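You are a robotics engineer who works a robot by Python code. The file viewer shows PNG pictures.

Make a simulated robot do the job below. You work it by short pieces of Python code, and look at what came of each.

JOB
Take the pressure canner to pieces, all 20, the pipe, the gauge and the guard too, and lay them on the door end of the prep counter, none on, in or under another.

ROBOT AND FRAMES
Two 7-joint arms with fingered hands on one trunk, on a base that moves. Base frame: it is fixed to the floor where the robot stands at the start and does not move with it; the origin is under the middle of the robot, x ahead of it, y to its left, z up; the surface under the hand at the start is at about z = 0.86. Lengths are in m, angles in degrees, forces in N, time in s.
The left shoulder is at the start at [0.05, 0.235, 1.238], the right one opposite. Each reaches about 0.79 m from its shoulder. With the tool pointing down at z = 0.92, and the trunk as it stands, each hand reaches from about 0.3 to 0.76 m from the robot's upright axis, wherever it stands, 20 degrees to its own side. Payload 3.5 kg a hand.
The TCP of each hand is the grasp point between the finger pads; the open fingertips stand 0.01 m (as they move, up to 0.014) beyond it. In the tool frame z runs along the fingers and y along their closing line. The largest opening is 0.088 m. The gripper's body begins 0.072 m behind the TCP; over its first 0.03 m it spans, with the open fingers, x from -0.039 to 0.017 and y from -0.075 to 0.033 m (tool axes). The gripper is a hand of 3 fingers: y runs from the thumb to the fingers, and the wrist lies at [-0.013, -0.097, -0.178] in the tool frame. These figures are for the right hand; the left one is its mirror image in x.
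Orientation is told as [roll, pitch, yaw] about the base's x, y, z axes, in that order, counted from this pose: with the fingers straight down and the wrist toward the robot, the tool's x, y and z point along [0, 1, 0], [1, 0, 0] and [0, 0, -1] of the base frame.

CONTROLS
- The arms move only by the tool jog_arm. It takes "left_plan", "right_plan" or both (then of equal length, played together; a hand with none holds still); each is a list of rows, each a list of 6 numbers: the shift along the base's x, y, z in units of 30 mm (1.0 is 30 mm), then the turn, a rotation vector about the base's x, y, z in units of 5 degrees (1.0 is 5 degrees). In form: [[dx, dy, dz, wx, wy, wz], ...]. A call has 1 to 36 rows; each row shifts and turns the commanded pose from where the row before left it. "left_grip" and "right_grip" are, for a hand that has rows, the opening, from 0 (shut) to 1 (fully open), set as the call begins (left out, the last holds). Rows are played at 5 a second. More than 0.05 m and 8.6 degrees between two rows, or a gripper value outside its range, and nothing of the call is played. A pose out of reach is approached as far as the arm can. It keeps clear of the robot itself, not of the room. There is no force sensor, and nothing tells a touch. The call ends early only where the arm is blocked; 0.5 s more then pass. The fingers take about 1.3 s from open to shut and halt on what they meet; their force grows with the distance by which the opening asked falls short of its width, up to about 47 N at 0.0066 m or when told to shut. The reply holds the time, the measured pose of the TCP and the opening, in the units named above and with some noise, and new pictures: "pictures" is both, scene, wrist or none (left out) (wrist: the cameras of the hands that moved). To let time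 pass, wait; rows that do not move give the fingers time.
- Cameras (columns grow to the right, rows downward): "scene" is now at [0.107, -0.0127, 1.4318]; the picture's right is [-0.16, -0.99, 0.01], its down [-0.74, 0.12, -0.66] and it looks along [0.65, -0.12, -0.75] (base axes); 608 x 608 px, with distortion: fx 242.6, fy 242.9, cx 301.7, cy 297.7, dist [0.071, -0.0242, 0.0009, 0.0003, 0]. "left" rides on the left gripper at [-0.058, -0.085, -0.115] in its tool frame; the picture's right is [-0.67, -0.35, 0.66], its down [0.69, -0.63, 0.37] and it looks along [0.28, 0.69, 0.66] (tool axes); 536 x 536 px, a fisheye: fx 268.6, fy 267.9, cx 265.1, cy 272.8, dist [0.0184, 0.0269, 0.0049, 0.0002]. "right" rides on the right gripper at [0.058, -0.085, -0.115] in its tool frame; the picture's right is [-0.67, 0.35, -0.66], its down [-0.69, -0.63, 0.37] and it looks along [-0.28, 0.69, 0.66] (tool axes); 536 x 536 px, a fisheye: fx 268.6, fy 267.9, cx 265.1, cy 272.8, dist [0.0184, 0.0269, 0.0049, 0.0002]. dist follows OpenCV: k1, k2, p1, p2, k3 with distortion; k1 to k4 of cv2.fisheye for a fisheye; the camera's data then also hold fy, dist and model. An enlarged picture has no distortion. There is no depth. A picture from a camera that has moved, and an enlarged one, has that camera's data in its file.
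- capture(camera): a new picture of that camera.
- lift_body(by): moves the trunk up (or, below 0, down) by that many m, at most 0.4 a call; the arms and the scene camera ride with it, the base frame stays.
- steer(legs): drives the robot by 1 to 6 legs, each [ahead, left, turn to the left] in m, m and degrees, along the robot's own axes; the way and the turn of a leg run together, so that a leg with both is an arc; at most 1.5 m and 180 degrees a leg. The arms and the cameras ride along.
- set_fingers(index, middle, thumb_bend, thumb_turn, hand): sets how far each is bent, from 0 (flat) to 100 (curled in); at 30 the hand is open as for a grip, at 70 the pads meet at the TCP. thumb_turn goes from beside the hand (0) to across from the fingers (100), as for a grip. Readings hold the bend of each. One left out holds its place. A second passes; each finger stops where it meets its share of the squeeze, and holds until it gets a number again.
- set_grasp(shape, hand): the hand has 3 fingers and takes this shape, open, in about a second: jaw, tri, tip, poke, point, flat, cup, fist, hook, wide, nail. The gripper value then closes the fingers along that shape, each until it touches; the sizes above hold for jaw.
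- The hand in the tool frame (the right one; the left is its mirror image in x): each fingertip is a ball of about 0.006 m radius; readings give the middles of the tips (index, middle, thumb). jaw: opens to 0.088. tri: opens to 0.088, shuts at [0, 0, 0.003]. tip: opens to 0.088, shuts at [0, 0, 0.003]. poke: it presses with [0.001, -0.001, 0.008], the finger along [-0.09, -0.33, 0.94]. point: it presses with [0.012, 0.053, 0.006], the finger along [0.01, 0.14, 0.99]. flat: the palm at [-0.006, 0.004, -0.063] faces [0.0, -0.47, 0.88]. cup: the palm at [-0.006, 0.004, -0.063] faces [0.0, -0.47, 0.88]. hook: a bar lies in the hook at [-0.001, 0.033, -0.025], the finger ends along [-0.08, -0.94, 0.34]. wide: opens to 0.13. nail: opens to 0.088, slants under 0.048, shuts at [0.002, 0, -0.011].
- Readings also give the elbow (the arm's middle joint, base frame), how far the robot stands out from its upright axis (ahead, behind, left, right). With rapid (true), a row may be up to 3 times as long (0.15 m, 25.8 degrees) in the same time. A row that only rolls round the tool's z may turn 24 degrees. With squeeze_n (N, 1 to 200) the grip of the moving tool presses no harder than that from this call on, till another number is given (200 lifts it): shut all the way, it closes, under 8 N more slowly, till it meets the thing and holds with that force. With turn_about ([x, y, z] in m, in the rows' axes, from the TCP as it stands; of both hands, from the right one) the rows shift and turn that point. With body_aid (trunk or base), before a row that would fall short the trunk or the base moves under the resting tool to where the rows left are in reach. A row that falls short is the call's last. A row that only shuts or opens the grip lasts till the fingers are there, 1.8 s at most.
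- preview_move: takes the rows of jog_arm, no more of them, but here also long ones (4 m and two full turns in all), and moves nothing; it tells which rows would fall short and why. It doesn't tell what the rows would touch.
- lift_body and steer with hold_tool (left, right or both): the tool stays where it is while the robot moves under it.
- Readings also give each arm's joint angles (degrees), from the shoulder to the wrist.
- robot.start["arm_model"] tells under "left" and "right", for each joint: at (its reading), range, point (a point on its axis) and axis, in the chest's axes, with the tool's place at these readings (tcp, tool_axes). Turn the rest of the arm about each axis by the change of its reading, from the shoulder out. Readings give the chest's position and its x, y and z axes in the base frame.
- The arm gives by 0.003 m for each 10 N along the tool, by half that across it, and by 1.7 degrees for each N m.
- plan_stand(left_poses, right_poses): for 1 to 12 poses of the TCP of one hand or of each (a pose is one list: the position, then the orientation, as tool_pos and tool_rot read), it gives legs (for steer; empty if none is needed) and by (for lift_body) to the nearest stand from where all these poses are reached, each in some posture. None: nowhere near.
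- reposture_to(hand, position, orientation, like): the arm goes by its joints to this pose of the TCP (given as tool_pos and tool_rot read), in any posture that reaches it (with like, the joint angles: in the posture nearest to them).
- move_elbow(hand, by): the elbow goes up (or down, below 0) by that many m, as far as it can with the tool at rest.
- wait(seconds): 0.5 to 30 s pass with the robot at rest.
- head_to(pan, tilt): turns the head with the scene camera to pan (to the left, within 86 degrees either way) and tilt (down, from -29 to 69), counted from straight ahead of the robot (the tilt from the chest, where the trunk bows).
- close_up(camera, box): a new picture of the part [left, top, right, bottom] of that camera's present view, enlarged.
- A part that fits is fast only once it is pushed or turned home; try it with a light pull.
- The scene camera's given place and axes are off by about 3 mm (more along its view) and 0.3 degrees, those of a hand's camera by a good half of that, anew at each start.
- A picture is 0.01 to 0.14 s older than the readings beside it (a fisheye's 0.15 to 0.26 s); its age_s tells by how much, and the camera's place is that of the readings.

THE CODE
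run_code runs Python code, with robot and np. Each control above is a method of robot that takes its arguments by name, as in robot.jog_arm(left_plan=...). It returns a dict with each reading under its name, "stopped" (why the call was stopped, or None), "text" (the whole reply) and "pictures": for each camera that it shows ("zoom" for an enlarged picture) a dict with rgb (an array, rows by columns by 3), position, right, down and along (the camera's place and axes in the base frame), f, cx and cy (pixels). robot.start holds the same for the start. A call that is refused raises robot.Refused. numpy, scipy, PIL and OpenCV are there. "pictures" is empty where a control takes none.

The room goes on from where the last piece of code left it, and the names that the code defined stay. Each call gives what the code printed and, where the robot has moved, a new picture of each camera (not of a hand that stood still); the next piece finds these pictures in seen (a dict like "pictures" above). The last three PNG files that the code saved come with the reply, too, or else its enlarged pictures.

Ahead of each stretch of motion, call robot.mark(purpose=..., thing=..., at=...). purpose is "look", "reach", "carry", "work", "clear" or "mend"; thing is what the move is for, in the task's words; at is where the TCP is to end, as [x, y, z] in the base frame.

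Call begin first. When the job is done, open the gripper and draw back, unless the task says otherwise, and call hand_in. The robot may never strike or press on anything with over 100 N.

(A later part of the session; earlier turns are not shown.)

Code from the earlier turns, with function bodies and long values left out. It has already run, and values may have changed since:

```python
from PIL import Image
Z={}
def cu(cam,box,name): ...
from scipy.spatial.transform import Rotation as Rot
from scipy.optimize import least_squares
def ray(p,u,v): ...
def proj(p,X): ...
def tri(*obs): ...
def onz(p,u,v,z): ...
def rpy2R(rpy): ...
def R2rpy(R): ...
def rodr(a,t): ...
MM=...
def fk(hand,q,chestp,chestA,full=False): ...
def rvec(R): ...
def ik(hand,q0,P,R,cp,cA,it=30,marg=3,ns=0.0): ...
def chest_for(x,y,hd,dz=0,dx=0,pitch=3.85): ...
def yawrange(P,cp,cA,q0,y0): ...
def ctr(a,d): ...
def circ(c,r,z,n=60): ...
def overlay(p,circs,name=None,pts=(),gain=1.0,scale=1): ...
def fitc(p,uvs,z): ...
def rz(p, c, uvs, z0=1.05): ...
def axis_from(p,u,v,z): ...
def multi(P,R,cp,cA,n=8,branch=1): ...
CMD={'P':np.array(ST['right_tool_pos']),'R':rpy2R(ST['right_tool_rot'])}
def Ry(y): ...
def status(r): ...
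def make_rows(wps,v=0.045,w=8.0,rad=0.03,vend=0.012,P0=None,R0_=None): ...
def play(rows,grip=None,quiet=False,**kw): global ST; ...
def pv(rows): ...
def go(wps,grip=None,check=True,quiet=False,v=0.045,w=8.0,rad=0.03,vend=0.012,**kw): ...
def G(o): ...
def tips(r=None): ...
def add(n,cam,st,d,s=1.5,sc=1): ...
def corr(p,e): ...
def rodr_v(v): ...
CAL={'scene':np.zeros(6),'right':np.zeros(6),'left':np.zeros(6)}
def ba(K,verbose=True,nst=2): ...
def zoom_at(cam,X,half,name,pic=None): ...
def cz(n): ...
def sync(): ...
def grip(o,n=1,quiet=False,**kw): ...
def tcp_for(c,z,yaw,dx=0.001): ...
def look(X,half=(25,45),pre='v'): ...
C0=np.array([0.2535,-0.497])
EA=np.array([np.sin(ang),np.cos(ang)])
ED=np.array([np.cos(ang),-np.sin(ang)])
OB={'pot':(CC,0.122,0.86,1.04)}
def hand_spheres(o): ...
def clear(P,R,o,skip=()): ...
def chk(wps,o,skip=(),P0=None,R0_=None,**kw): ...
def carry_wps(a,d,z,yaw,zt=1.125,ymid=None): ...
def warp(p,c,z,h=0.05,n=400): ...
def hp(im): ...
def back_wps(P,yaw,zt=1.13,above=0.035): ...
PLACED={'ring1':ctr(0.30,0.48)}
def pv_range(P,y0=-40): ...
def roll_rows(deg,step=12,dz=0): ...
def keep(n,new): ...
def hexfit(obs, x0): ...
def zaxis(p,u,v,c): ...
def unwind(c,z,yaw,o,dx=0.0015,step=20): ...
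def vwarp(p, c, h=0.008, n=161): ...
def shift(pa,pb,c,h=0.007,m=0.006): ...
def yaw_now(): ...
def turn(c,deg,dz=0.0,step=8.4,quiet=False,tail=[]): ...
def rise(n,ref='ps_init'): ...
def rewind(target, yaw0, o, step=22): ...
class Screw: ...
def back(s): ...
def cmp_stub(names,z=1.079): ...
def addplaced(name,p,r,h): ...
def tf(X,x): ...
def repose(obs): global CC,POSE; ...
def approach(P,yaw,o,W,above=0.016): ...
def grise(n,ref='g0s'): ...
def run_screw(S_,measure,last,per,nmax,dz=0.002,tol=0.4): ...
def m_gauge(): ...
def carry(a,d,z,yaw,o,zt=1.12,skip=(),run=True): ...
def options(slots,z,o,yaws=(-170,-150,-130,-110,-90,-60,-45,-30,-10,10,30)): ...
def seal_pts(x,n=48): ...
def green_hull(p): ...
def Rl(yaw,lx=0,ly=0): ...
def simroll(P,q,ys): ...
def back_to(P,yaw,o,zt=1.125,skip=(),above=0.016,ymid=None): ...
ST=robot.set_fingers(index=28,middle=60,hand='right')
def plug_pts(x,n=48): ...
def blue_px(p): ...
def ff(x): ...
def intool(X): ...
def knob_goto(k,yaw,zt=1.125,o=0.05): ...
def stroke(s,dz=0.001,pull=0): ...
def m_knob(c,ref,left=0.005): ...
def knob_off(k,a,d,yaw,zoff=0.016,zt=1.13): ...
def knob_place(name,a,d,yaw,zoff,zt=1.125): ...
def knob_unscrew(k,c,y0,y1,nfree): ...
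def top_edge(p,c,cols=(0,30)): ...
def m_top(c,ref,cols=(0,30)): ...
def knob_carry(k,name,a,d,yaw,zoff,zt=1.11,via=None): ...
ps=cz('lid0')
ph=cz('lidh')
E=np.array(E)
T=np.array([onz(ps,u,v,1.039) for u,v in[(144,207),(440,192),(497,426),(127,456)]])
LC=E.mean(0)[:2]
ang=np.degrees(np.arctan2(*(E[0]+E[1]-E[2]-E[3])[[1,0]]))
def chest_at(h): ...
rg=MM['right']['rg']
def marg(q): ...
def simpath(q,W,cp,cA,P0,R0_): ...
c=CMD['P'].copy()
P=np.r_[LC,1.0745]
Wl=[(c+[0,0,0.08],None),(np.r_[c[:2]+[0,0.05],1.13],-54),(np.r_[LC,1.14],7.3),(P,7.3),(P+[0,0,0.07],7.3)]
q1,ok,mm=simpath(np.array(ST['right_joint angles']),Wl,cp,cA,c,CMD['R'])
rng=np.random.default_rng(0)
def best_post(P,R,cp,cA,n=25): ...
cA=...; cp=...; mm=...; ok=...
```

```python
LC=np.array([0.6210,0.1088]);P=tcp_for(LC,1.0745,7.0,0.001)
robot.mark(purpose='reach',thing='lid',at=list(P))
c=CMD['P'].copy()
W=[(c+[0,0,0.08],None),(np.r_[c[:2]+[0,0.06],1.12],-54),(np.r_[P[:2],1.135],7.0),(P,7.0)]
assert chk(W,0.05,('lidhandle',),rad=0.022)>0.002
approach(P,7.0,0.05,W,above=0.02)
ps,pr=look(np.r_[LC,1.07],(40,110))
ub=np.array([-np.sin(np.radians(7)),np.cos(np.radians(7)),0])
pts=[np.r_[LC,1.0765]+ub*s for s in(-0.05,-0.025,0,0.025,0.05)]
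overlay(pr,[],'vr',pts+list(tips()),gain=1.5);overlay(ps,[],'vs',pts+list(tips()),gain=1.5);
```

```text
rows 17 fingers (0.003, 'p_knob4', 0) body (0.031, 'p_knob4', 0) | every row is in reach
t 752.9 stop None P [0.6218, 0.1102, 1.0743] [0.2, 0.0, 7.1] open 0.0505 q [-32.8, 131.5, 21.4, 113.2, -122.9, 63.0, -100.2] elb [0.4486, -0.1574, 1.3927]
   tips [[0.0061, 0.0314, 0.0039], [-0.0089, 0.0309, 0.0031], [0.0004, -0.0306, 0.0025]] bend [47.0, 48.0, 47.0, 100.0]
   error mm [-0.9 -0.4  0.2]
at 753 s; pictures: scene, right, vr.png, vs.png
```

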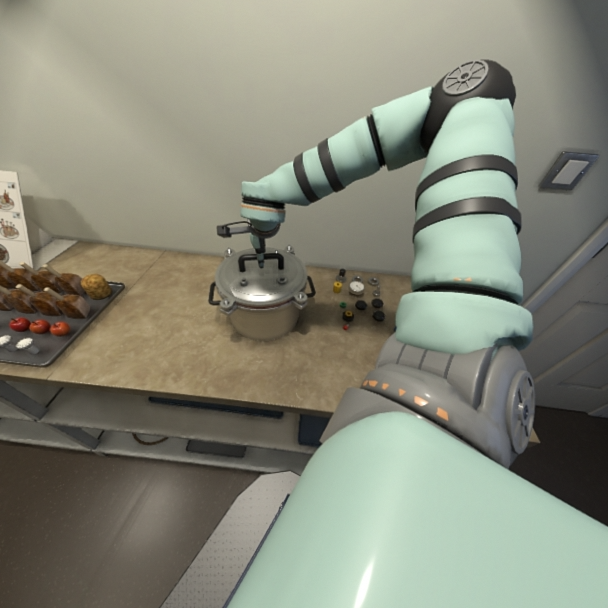

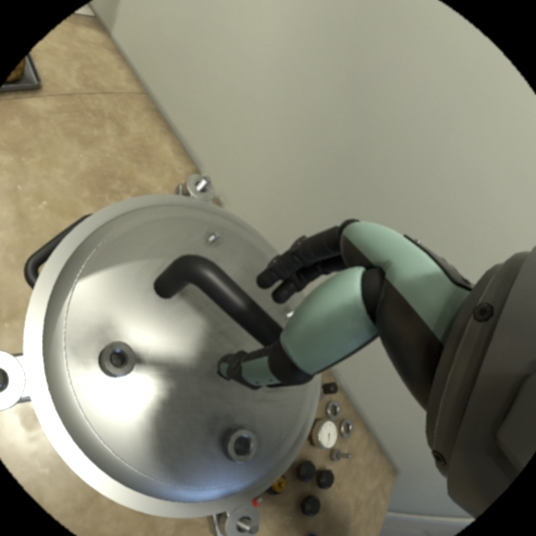

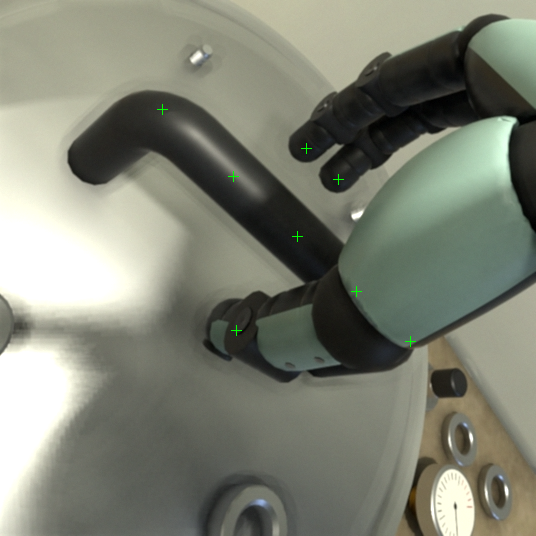

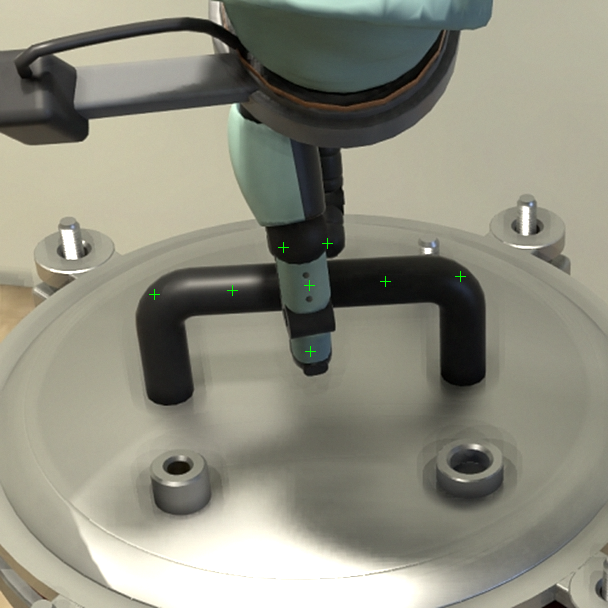

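```python
grip(0,squeeze_n=45)
ps,pr=look(np.r_[LC,1.07],(40,70))
overlay(pr,[],'vr',pts+list(tips()),gain=1.5);overlay(ps,[],'vs',pts+list(tips()),gain=1.5);
```

```text
t 755.2 stop None P [0.6231, 0.108, 1.0697] [0.2, 0.2, 7.0] open 0.0038 q [-33.3, 131.6, 21.5, 113.4, -123.3, 62.8, -99.4] elb [0.4512, -0.1578, 1.3908]
   tips [[0.0046, 0.0027, 0.0025], [-0.0089, -0.0009, -0.0018], [-0.0001, -0.0022, -0.001]] bend [72.0, 74.0, 68.0, 100.0]
at 755 s; pictures: scene, right, vr.png, vs.png
```

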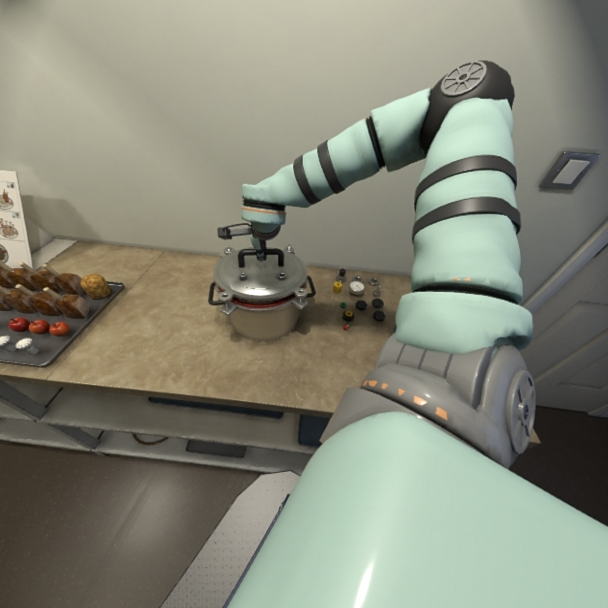

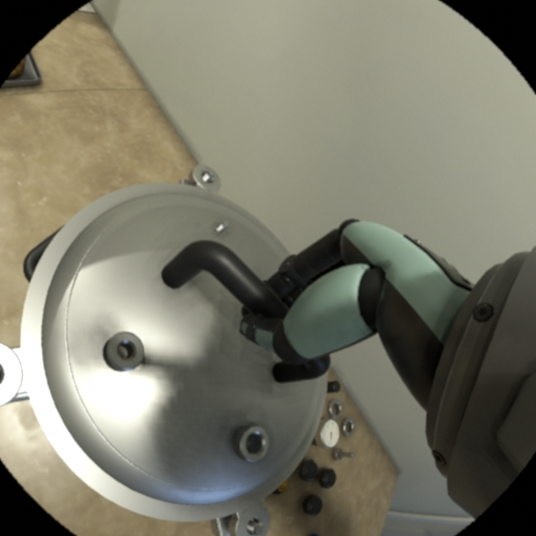

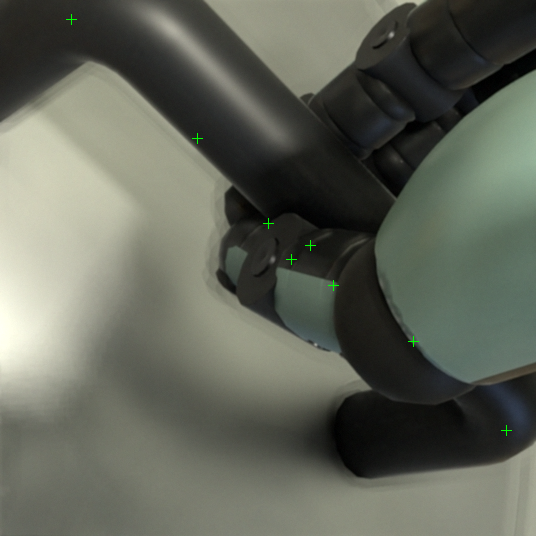

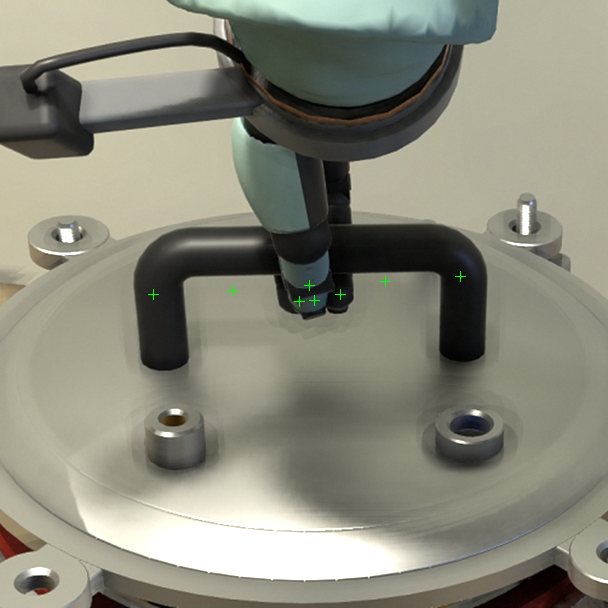

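```python
ps=zoom_at('scene',np.r_[LC,1.03],62,'vs')
def gain(n,g=1.6): Image.fromarray(np.clip(Z[n]['rgb'].astype(float)*g,0,255).astype(np.uint8)).save(n+'.png')
gain('vs')
for u,v in [(136,215),(127,440),(495,425)]: pass
```

```text
at 755 s; pictures: vs.png
```

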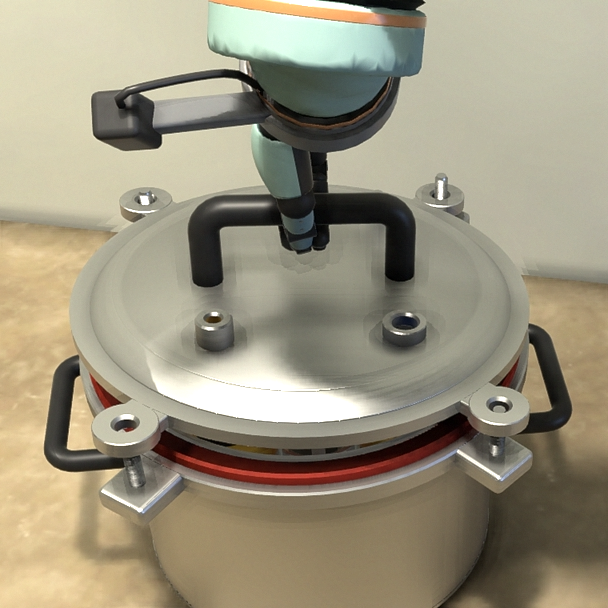

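```python
pl=ctr(0.135,0.40)
robot.mark(purpose='carry',thing='lid',at=list(np.r_[pl,0.91]))
play([[0,0,d/0.03,0,0,0] for d in(0.003,0.005,0.006,0.008,0.011,0.014,0.015,0.012,0.006)])
ps=zoom_at('scene',np.r_[LC,1.06],66,'lid1');gain('lid1')
```

```text
t 757.5 stop None P [0.6236, 0.1107, 1.1536] [0.3, 0.2, 7.1] open 0.0012 q [-17.9, 128.6, 20.2, 110.6, -116.1, 75.3, -117.2] elb [0.4383, -0.1794, 1.3997]
   tips [[0.0051, 0.0019, 0.002], [-0.0083, -0.0012, -0.0006], [-0.0001, -0.0022, -0.001]] bend [71.0, 73.0, 68.0, 100.0]
at 757 s; pictures: scene, right, lid1.png
```

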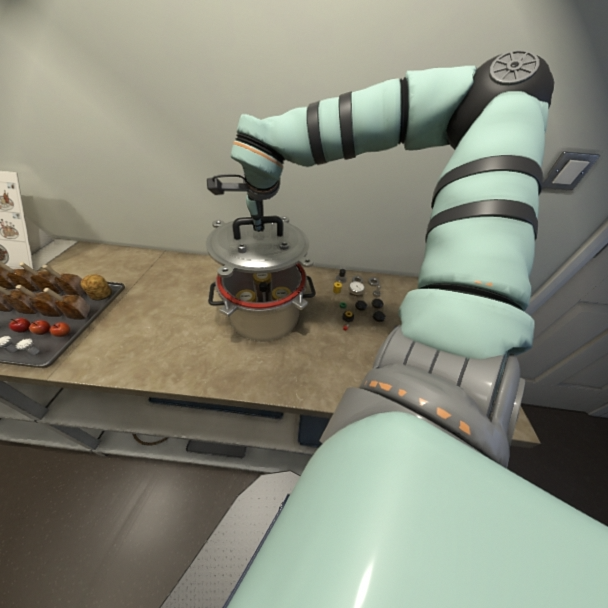

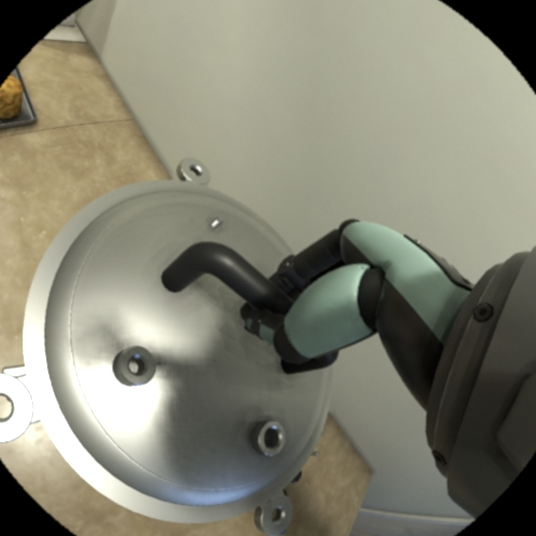

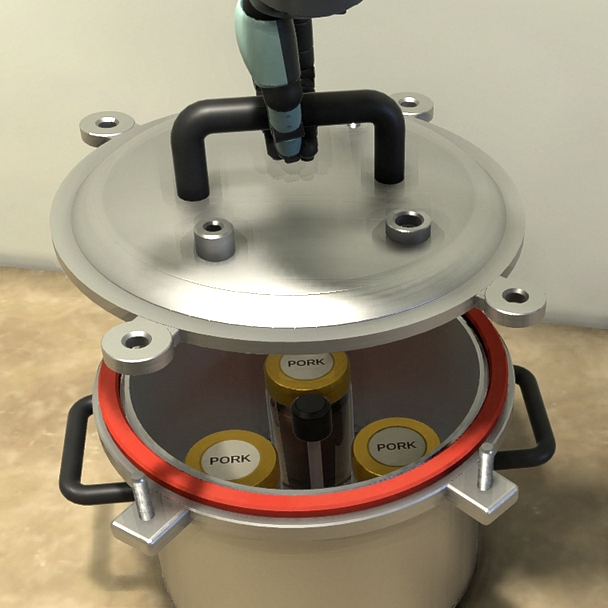

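```python
ps=cz('lid1');pw=corr(seen['right'],CAL['right'])
def lid_pts(x):
    R=rodr_v([x[3],x[4],0])@rodr_v([0,0,x[5]])
    A=np.radians([40.0,-40.0,-140.0,140.0])
    return x[:3]+np.array([(R@v) for v in EL])
EL=(E-E.mean(0))@rodr_v([0,0,np.radians(-6.8)]).T;print(EL.round(4),np.linalg.norm(EL,axis=1))
def fit_lid(obs,x0):
    def f(x):
        X=lid_pts(x);r=[]
        for p,i,u,v,w in obs: r+=list((proj(p,X[i])[0]-[u,v])*w)
        return r
    s=least_squares(f,x0);print('centre',s.x[:3].round(4),'tilt',np.degrees(s.x[3:5]).round(1),'yaw',np.degrees(s.x[5]).round(1),'res',np.abs(s.fun).max().round(1));return s.x
obs=[(ps,0,106,122,1),(ps,1,411,101,1),(ps,2,515,295,1),(ps,3,137,342,1),(pw,0,196,169,1),(pw,2,278,516,0.7),(pw,3,3,408,0.5)]
xl=fit_lid(obs,np.r_[LC,1.12,0,0,0.12]);print(lid_pts(xl).round(4));print('in tool',intool(xl[:3]))
zoom_at('scene',np.r_[LC,0.99],45,'pot0');gain('pot0',1.8)
```

```text
[[ 0.1034  0.0868  0.    ]
 [ 0.1035 -0.0872  0.    ]
 [-0.1028 -0.0865  0.    ]
 [-0.1041  0.0868  0.    ]] [0.135  0.1353 0.1343 0.1356]
centre [0.6257 0.1092 1.1217] tilt [1.2 1.1] yaw 13.9 res 2.9
[[0.7052 0.2183 1.1225]
 [0.7471 0.0494 1.1182]
 [0.5468 0.0005 1.121 ]
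 [0.5039 0.1684 1.1253]]
in tool [-2.   2.  31.8]
at 757 s; pictures: pot0.png
```

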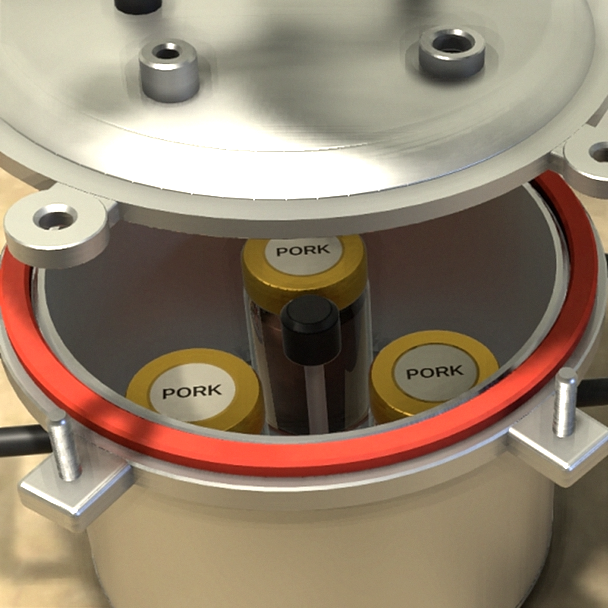

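```python
for k_ in [k_ for k_ in OB if k_.startswith('lidhandle') or k_=='seat']: OB.pop(k_)
sync();c=CMD['P'].copy();pl=ctr(0.135,0.40);yp=-105.5
W=[(np.r_[ctr(0.50,0.28),1.15],-25),(np.r_[ctr(0.24,0.345),1.10],-95),(np.r_[ctr(0.14,0.39),1.03],yp),(np.r_[pl,0.98],yp),(np.r_[pl,0.945],yp)]
rows,_,_=make_rows(W,v=0.033,w=6.5,rad=0.04,vend=0.006);print(len(rows),pv(rows))
cp,cA,_,_=chest_at(ST['robot x, y, heading'][2]);print(simpath(np.array(ST['right_joint angles']),W,cp,cA,c,CMD['R']))
Pq=c.copy();Rq=CMD['R']
for row in rows:
    Pq=Pq+np.array(row[:3])*0.03;Rq=Rot.from_rotvec(np.radians(np.array(row[3:])*5)).as_matrix()@Rq
    yw=R2rpy(Rq)[2]+6.8;ey=Pq[:2]+(EL@rodr_v([0,0,np.radians(yw)]).T)[:,:2]
    print(Pq.round(3),round(yw),'wall gap',round(0.539-max(((ey-C0)@ED).max()+0.015,(Pq[:2]-C0)@ED+0.122),3))
```

```text
24 every row is in reach
(array([ 30.1986, 107.5864, -97.7072,  61.2149, -87.2781,  69.0178, -81.8282]), True, array([51.,  7., 49., 19., 34., 68., 56.]))
[0.622 0.091 1.153] 10 wall gap 0.127
[0.619 0.06  1.152] 4 wall gap 0.131
[0.616 0.029 1.152] -3 wall gap 0.136
[ 0.613 -0.002  1.151] -9 wall gap 0.14
[ 0.611 -0.033  1.15 ] -15 wall gap 0.132
[ 0.61  -0.06   1.147] -22 wall gap 0.12
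[ 0.612 -0.085  1.143] -28 wall gap 0.109
[ 0.614 -0.109  1.138] -34 wall gap 0.098
[ 0.616 -0.133  1.134] -41 wall gap 0.089
[ 0.618 -0.157  1.129] -47 wall gap 0.082
[ 0.62  -0.182  1.125] -53 wall gap 0.077
[ 0.622 -0.206  1.12 ] -60 wall gap 0.073
[ 0.625 -0.23   1.116] -66 wall gap 0.07
[ 0.627 -0.254  1.111] -72 wall gap 0.07
[ 0.629 -0.278  1.107] -79 wall gap 0.07
[ 0.632 -0.305  1.1  ] -85 wall gap 0.071
[ 0.637 -0.334  1.087] -90 wall gap 0.063
[ 0.644 -0.36   1.07 ] -93 wall gap 0.052
[ 0.652 -0.386  1.052] -95 wall gap 0.041
[ 0.659 -0.409  1.031] -98 wall gap 0.031
[ 0.665 -0.423  1.003] -99 wall gap 0.022
[ 0.669 -0.426  0.974] -99 wall gap 0.018
[ 0.67  -0.427  0.954] -99 wall gap 0.017
[ 0.67  -0.427  0.945] -99 wall gap 0.017
at 757 s; pictures: scene
```

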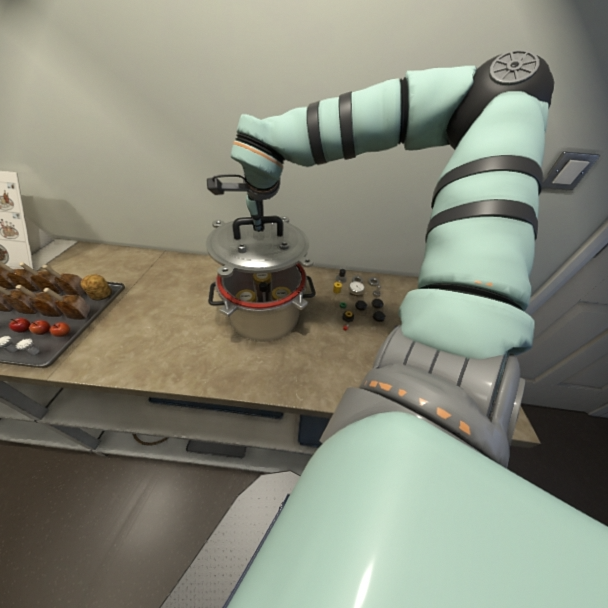

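```python
pl=ctr(0.135,0.397);W[-2]=(np.r_[pl,0.98],yp);W[-1]=(np.r_[pl,0.94],yp)
go(W,v=0.033,w=6.5,rad=0.04,vend=0.006)
print([l for l in ST['text'].split('\n') if 'reach' in l or 'allow' in l])
pw=corr(robot.capture(camera='right')['pictures']['right'],CAL['right'])
xl2=np.r_[np.array(ST['right_tool_pos'])-[0,0,0.032],0,0,np.radians(-99)]
edge=[np.r_[ctr(a,0.539),0.861] for a in np.arange(0,0.5,0.05)]+[np.r_[ctr(0,d),0.861] for d in np.arange(0,0.54,0.05)]
overlay(pw,[(xl2[:3],0.122,xl2[2])],'w',list(lid_pts(xl2))+edge,gain=1.4,scale=2);
```

```text
t 762.8 stop None P [0.666, -0.4272, 0.9372] [-0.3, -0.2, -105.5] open 0.0009 q [27.3, 107.4, -95.6, 61.8, -86.9, 68.2, -81.0] elb [0.4589, -0.2579, 1.2889]
   tips [[0.0053, 0.0012, 0.0024], [-0.0078, -0.0015, 0.0002], [0.0019, -0.0001, -0.0012]] bend [71.0, 73.0, 69.0, 100.0]
["right joints allow a turn about the tool's z of: [30.0, -80.0]"]
at 763 s; pictures: scene, right, w.png
```

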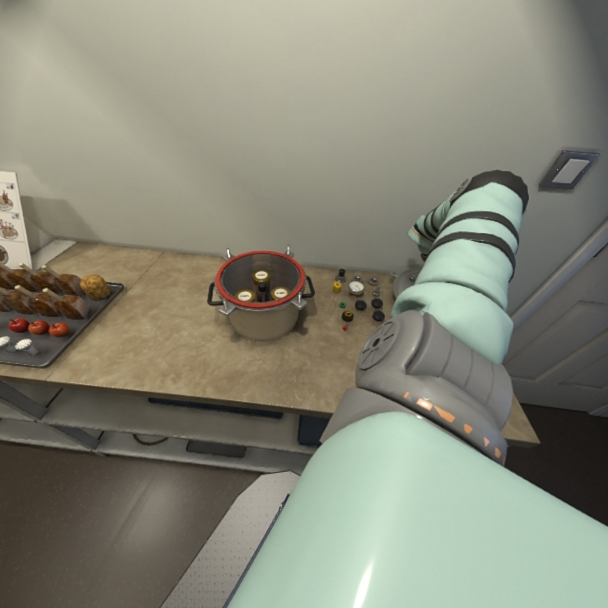

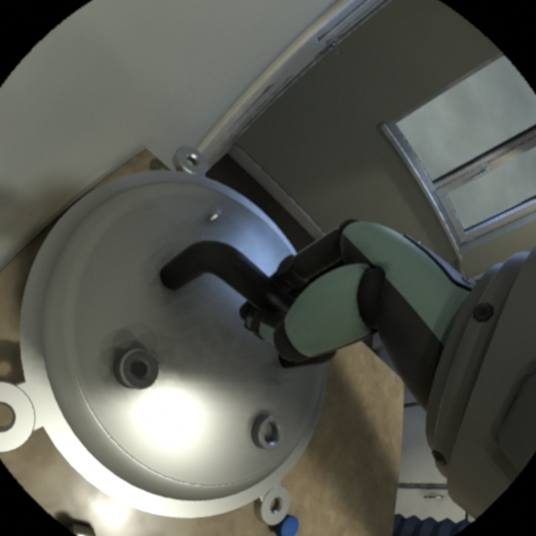

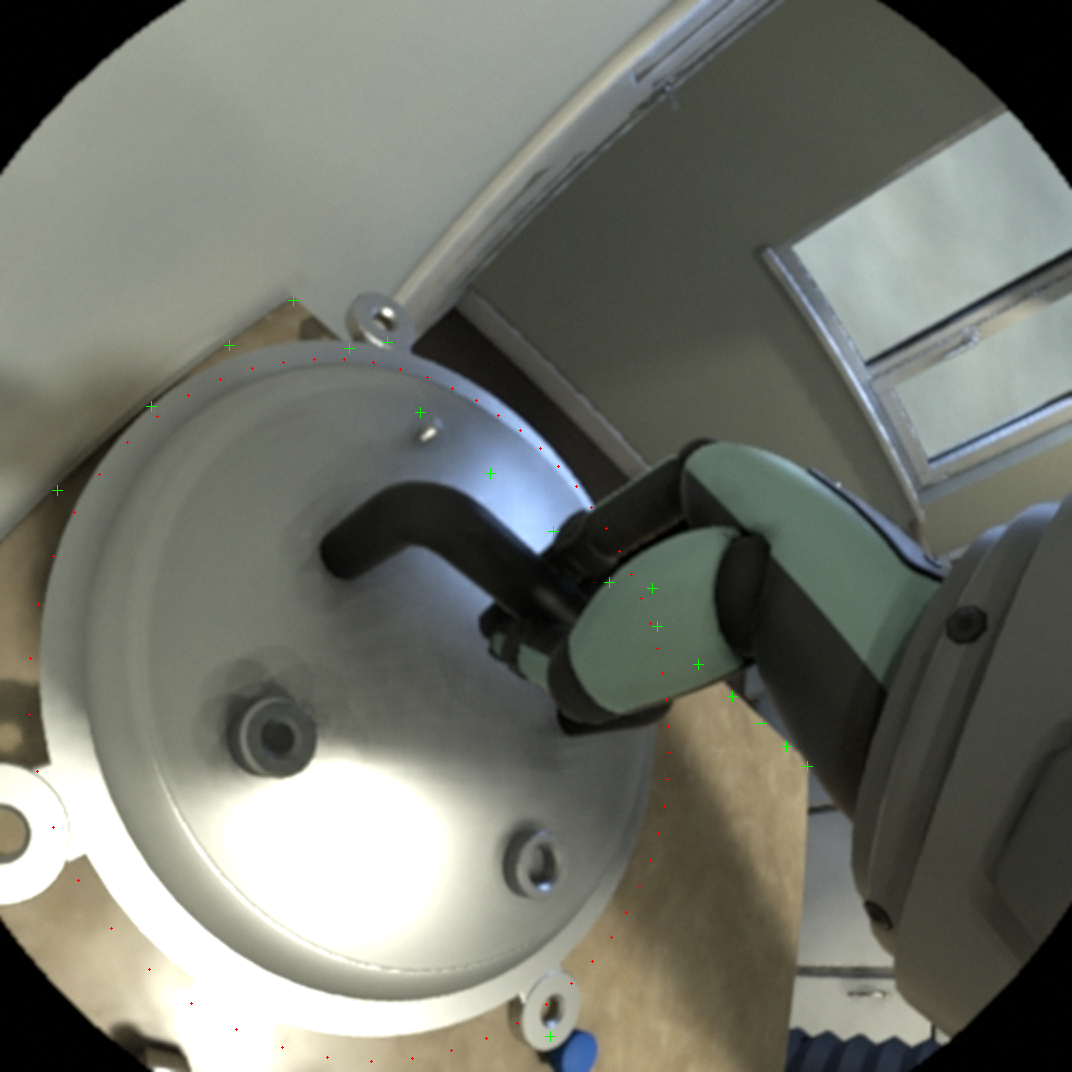

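```python
rimuv=np.array([(44,660),(60,560),(120,450),(210,368),(300,341),(470,380),(550,445),(655,760),(620,870),(480,1010),(380,1036),(270,1018),(160,950)])/2
def fit2(obs,rim,x0):
    def f(x):
        X=lid_pts(x);r=[]
        for p,i,u,v,w in obs: r+=list((proj(p,X[i])[0]-[u,v])*w)
        R=rodr_v([x[3],x[4],0]);th=np.linspace(0,2*np.pi,1500)
        C=x[:3]+np.c_[np.cos(th),np.sin(th),0*th]*x[6]@R.T;uv=proj(obs[0][0],C)
        for q in rim: r.append(np.linalg.norm(uv-q,axis=1).min())
        return r
    s=least_squares(f,x0,diff_step=1e-3,x_scale=[1e-3]*3+[0.01]*3+[1e-3]);print('centre',s.x[:3].round(4),'tilt',np.degrees(s.x[3:5]).round(1),'yaw',np.degrees(s.x[5]).round(1),'r',s.x[6].round(4),'res',np.abs(s.fun).max().round(1));return s.x
xl2=fit2([(pw,0,190,160,1),(pw,2,275,505,1),(pw,3,0,417,0.7)],rimuv,np.r_[np.array(ST['right_tool_pos'])-[0,0,0.032],0.01,0.01,np.radians(-99),0.12])
ey=lid_pts(xl2);print(ey.round(4),'a,d',(xl2[:2]-C0)@EA,(xl2[:2]-C0)@ED,intool(xl2[:3]))
def lidgaps(cxy,ey):
    for k_,(cc_,rr,z0,z1) in OB.items():
        if k_.startswith('p_'):
            g=min(np.linalg.norm(cc_-cxy)-0.121,np.linalg.norm(ey[:,:2]-cc_,axis=1).min()-0.015)-rr
            if g<0.05: print('  ',k_,round(g,3))
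lidgaps(xl2[:2],ey)
```

```text
centre [ 0.6671 -0.4316  0.9059] tilt [-1.8 -2.8] yaw -96.3 r 0.1197 res 2.5
[[ 0.7418 -0.5438  0.913 ]
 [ 0.569  -0.5249  0.9041]
 [ 0.5927 -0.32    0.8988]
 [ 0.7649 -0.3377  0.9077]] a,d 0.12960644394848664 0.39817775456324694 [ 2.4  3.9 31.3]
   p_ring1 0.027
   p_pipe 0.037
   p_plug 0.021
   p_knob1 0.036
   p_knob4 0.038
at 763 s; pictures: none, as the robot has not moved
```

```python
dd=np.r_[EA*0.005,0]
play([list((dd*f+[0,0,-dz])/0.03)+[0,0,0] for f,dz in((0.3,0.007),(0.4,0.009),(0.3,0.008),(0,0.005),(0,0.003),(0,0.002))])
print(CMD['P'])
pw=corr(robot.capture(camera='right')['pictures']['right'],CAL['right'])
overlay(pw,[],'w',[],gain=1.4,scale=2);
```

```text
t 765.0 stop None P [0.667, -0.4227, 0.9064] [-0.4, -0.2, -105.6] open 0.0004 q [25.8, 103.1, -95.7, 59.8, -86.1, 65.9, -78.3] elb [0.4653, -0.2505, 1.2642]
   tips [[0.0053, 0.0012, 0.0024], [-0.0078, -0.0015, 0.0002], [0.0019, -0.0001, -0.0012]] bend [71.0, 73.0, 70.0, 100.0]
[ 0.6676 -0.4212  0.906 ]
at 765 s; pictures: scene, right, w.png
```

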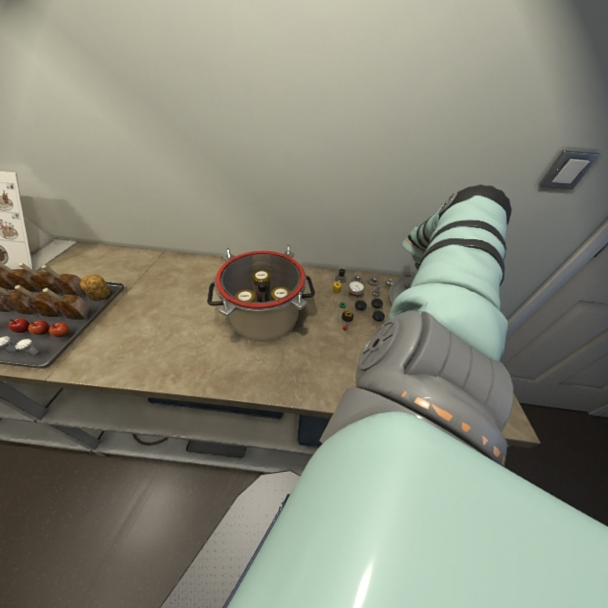

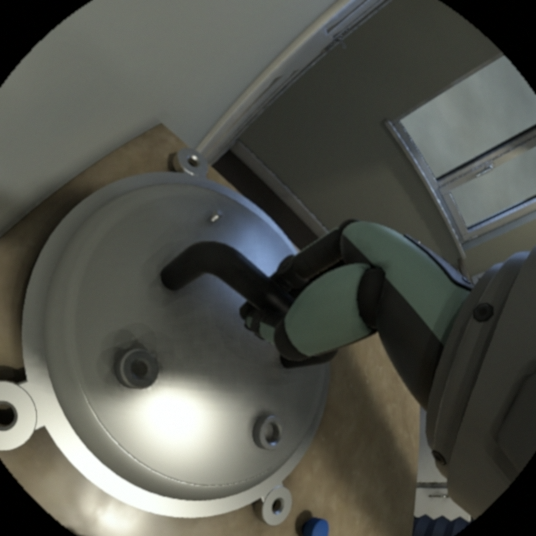

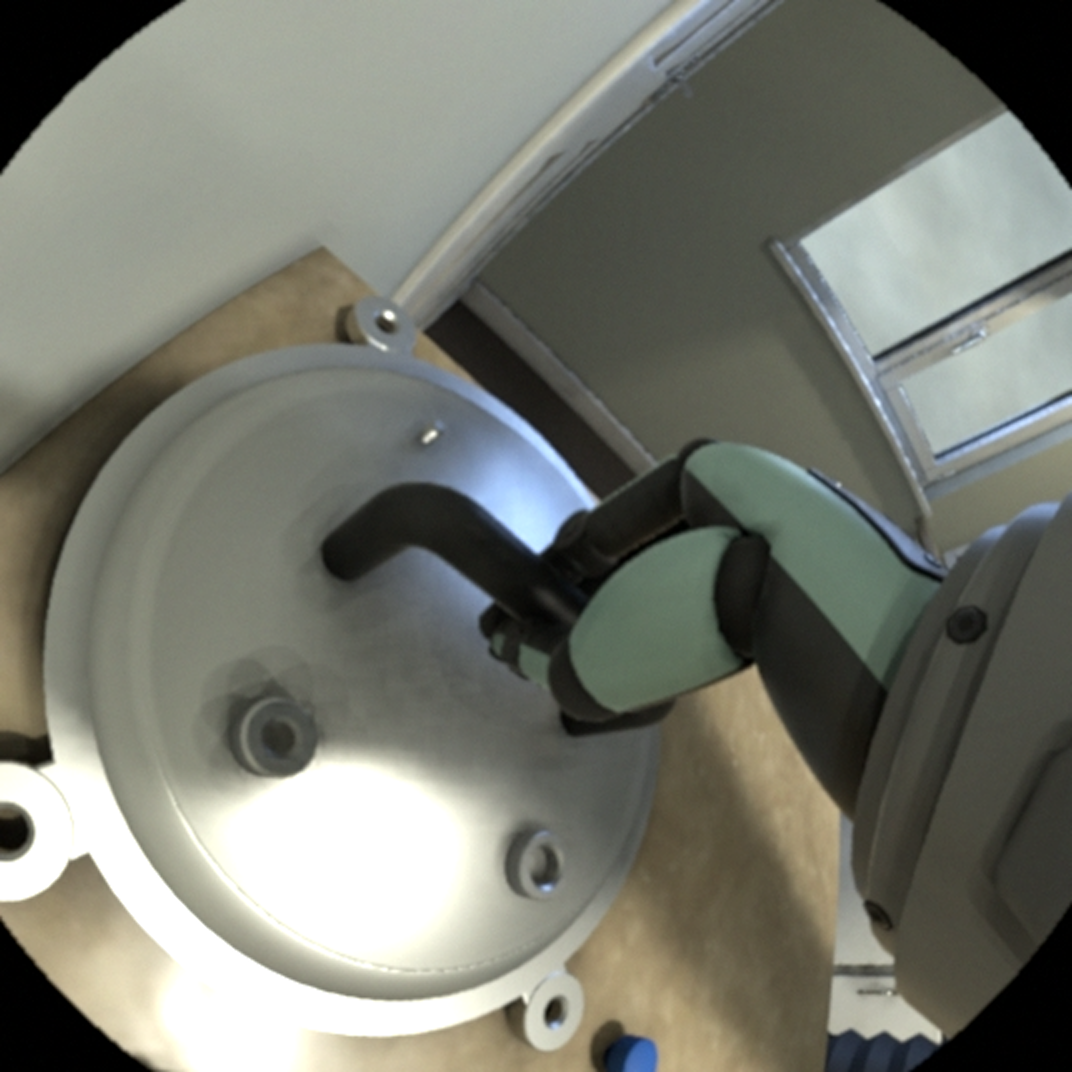

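```python
play([[0,0,-d/0.03,0,0,0] for d in(0.002,0.002,0.0015)]);print(CMD['P'])
robot.mark(purpose='clear',thing='lid',at=list(CMD['P']+[0,0,0.08]))
grip(0.04)
pw=corr(robot.capture(camera='right')['pictures']['right'],CAL['right'])
overlay(pw,[],'w',[],gain=1.4,scale=2);
ps=zoom_at('scene',np.r_[LC,1.0],58,'pot1');gain('pot1',1.7)
zoom_at('scene',np.r_[LC,0.985],30,'pot2');gain('pot2',2.0)
```

```text
t 765.9 stop None P [0.6654, -0.422, 0.9003] [-0.4, -0.1, -105.6] open 0.0003 q [25.4, 102.3, -95.8, 59.3, -85.6, 65.4, -78.2] elb [0.4625, -0.2471, 1.2612]
   tips [[0.006, 0.0035, 0.0015], [-0.0078, -0.0015, 0.0002], [0.0009, 0.0004, -0.001]] bend [71.0, 73.0, 70.0, 100.0]
[ 0.6676 -0.4212  0.9005]
t 768.3 stop None P [0.6656, -0.422, 0.9005] [-0.2, -0.1, -105.7] open 0.0385 q [25.2, 101.7, -95.7, 58.3, -85.4, 65.5, -78.5] elb [0.4653, -0.2528, 1.2587]
   tips [[0.0054, 0.0264, 0.0031], [-0.0086, 0.0253, 0.0037], [-0.0005, -0.0259, 0.003]] bend [52.0, 52.0, 52.0, 100.0]
at 768 s; pictures: scene, right, w.png, pot1.png, pot2.png
```

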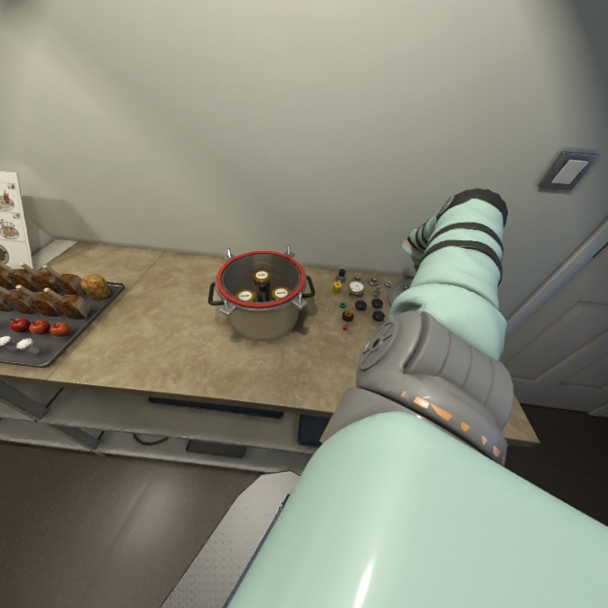

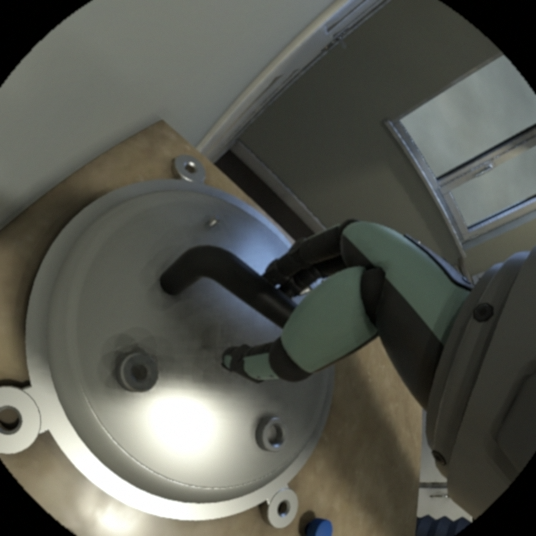

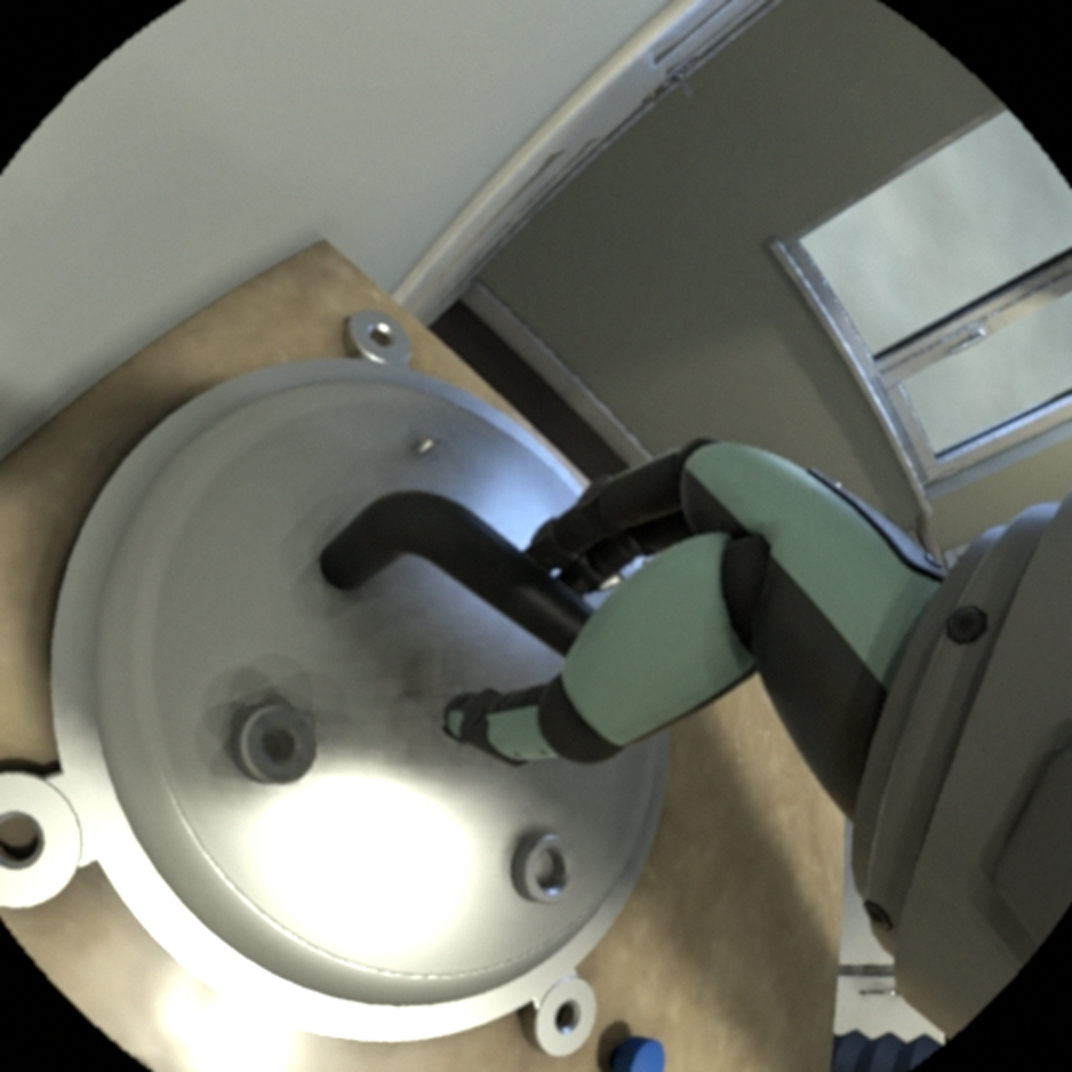

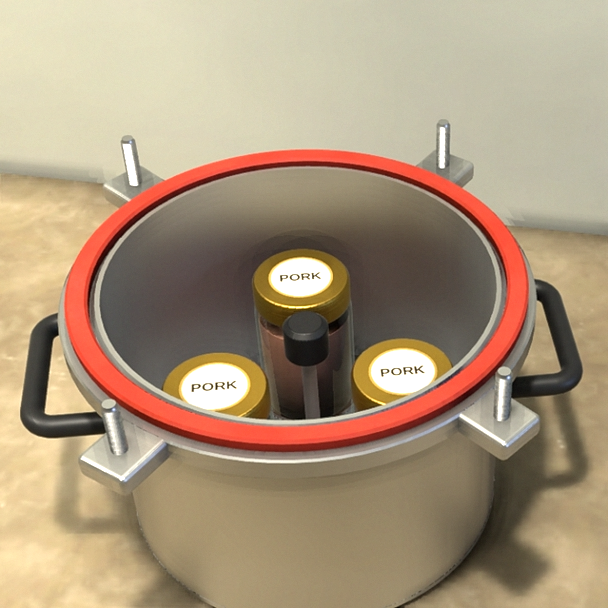

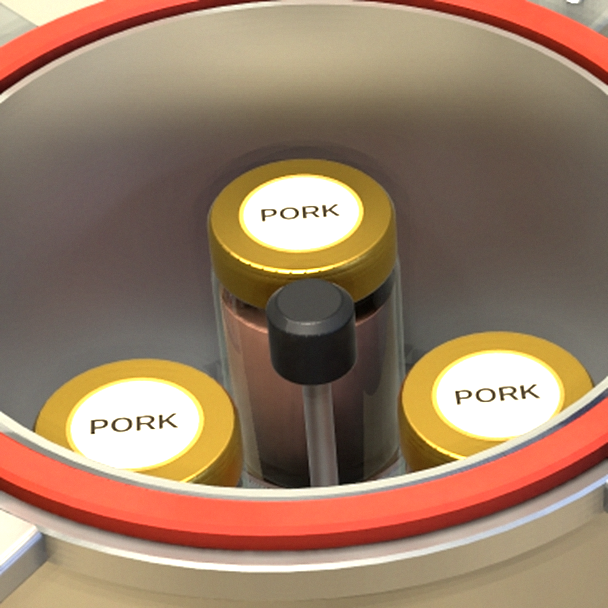

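```python
OB['p_lid']=(np.array([0.667,-0.426]),0.122,0.86,0.882);PLACED['lid']=np.array([0.667,-0.426])
for i,s in enumerate(np.linspace(-0.05,0.05,9)):
    OB['p_lidh%d'%i]=(np.array([0.667,-0.426])+s*np.array([np.cos(np.radians(-6)),np.sin(np.radians(-6))]),0.008,0.86,0.926)
zoom_at('scene',np.r_[LC+[0.0,0.108],1.015],14,'gL');gain('gL',1.6)
zoom_at('scene',np.r_[LC+[0.0,-0.108],1.015],14,'gR');gain('gR',1.6)
zoom_at('scene',np.r_[LC+[-0.108,-0.01],1.015],14,'gN');gain('gN',1.6)
```

```text
at 768 s; pictures: gL.png, gR.png, gN.png
```

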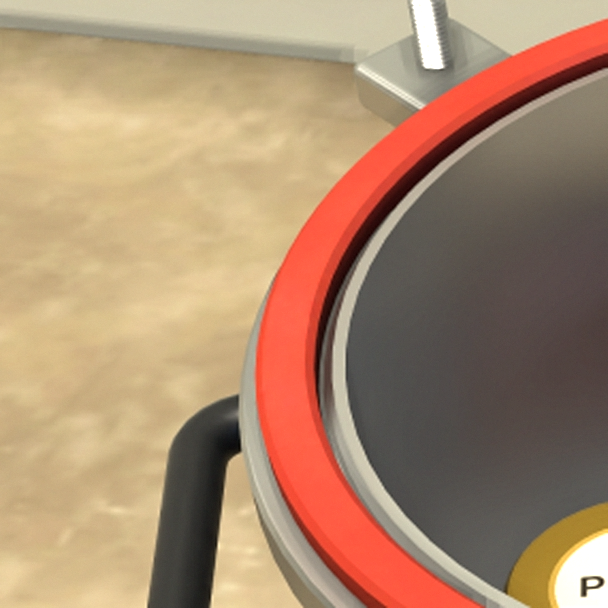

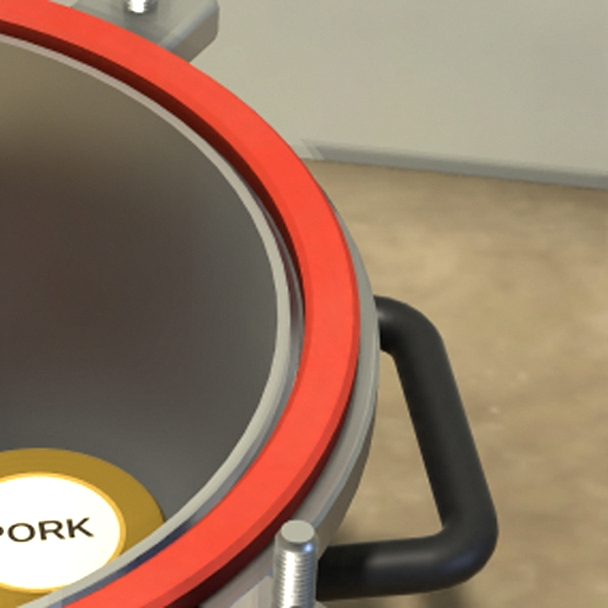

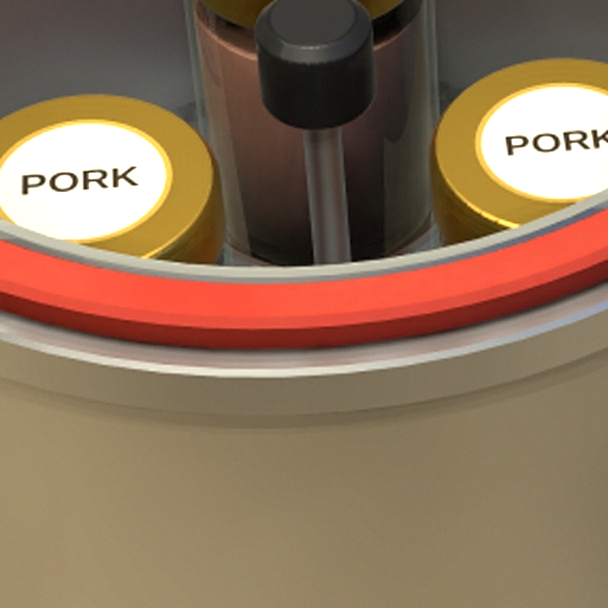

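```python
gL,gR,gN,p1,p2=[cz(n) for n in('gL','gR','gN','pot1','pot2')]
def rzm(obs,c,z0=1.015,free=False):
    def f(x):
        cc_=c+x[2:] if free else c
        return [np.linalg.norm(onz(p,u,v,x[1])[:2]-cc_)-x[0] for p,u,v in obs]
    s=least_squares(f,[0.11,z0]+([0,0] if free else []));return s.x.round(4),(s.fun*1000).round(1)
PC=np.array([0.6212,0.1088])
print('lip inner',rzm([(gL,346,370),(gL,400,228),(gL,605,78),(gL,420,540),(gR,277,320),(gR,200,148),(gR,200,490),(gN,310,267),(p2,300,4),(gN,600,199)],PC))
print('gasket top outer',rzm([(gL,257,370),(gL,350,168),(gL,600,20),(gR,360,310),(gR,250,106),(gN,300,328),(p1,305,150)],PC))
print('gasket top inner',rzm([(gL,318,370),(gL,400,183),(gL,600,54),(gR,305,320),(gR,200,116),(gN,310,285),(p1,305,161)],PC))
print('flange outer top',rzm([(gL,240,400),(gR,379,350),(gN,300,376),(gN,550,322),(gN,50,335)],PC))
for nm,p,u,v,r in[('gasket bottom',gN,300,349,0.116),('flange bottom',gN,300,414,0.120),('lip outer near',gN,310,277,0.1025)]:
    s=least_squares(lambda z:np.linalg.norm(onz(p,u,v,z[0])[:2]-PC)-r,[1.01]);print(nm,s.x)
```

```text
lip inner (array([0.1003, 1.0152]), array([-0.3, -1.2,  0. ,  0.8, -0.5,  0.3, -0.6, -0.4,  0.8,  1.1]))
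gasket top outer (array([0.1167, 1.0174]), array([-0.4, -0. ,  0.7, -0.1, -0.2,  0.3, -0.2]))
gasket top inner (array([0.1056, 1.017 ]), array([-0.7, -0.7,  0.7, -0.2,  0.1,  0.6,  0.2]))
flange outer top (array([0.1205, 1.0111]), array([ 0. ,  0.2,  2. ,  0. , -2.2]))
gasket bottom [1.011]
flange bottom [0.9984]
lip outer near [1.0153]
at 768 s; pictures: none, as the robot has not moved
```

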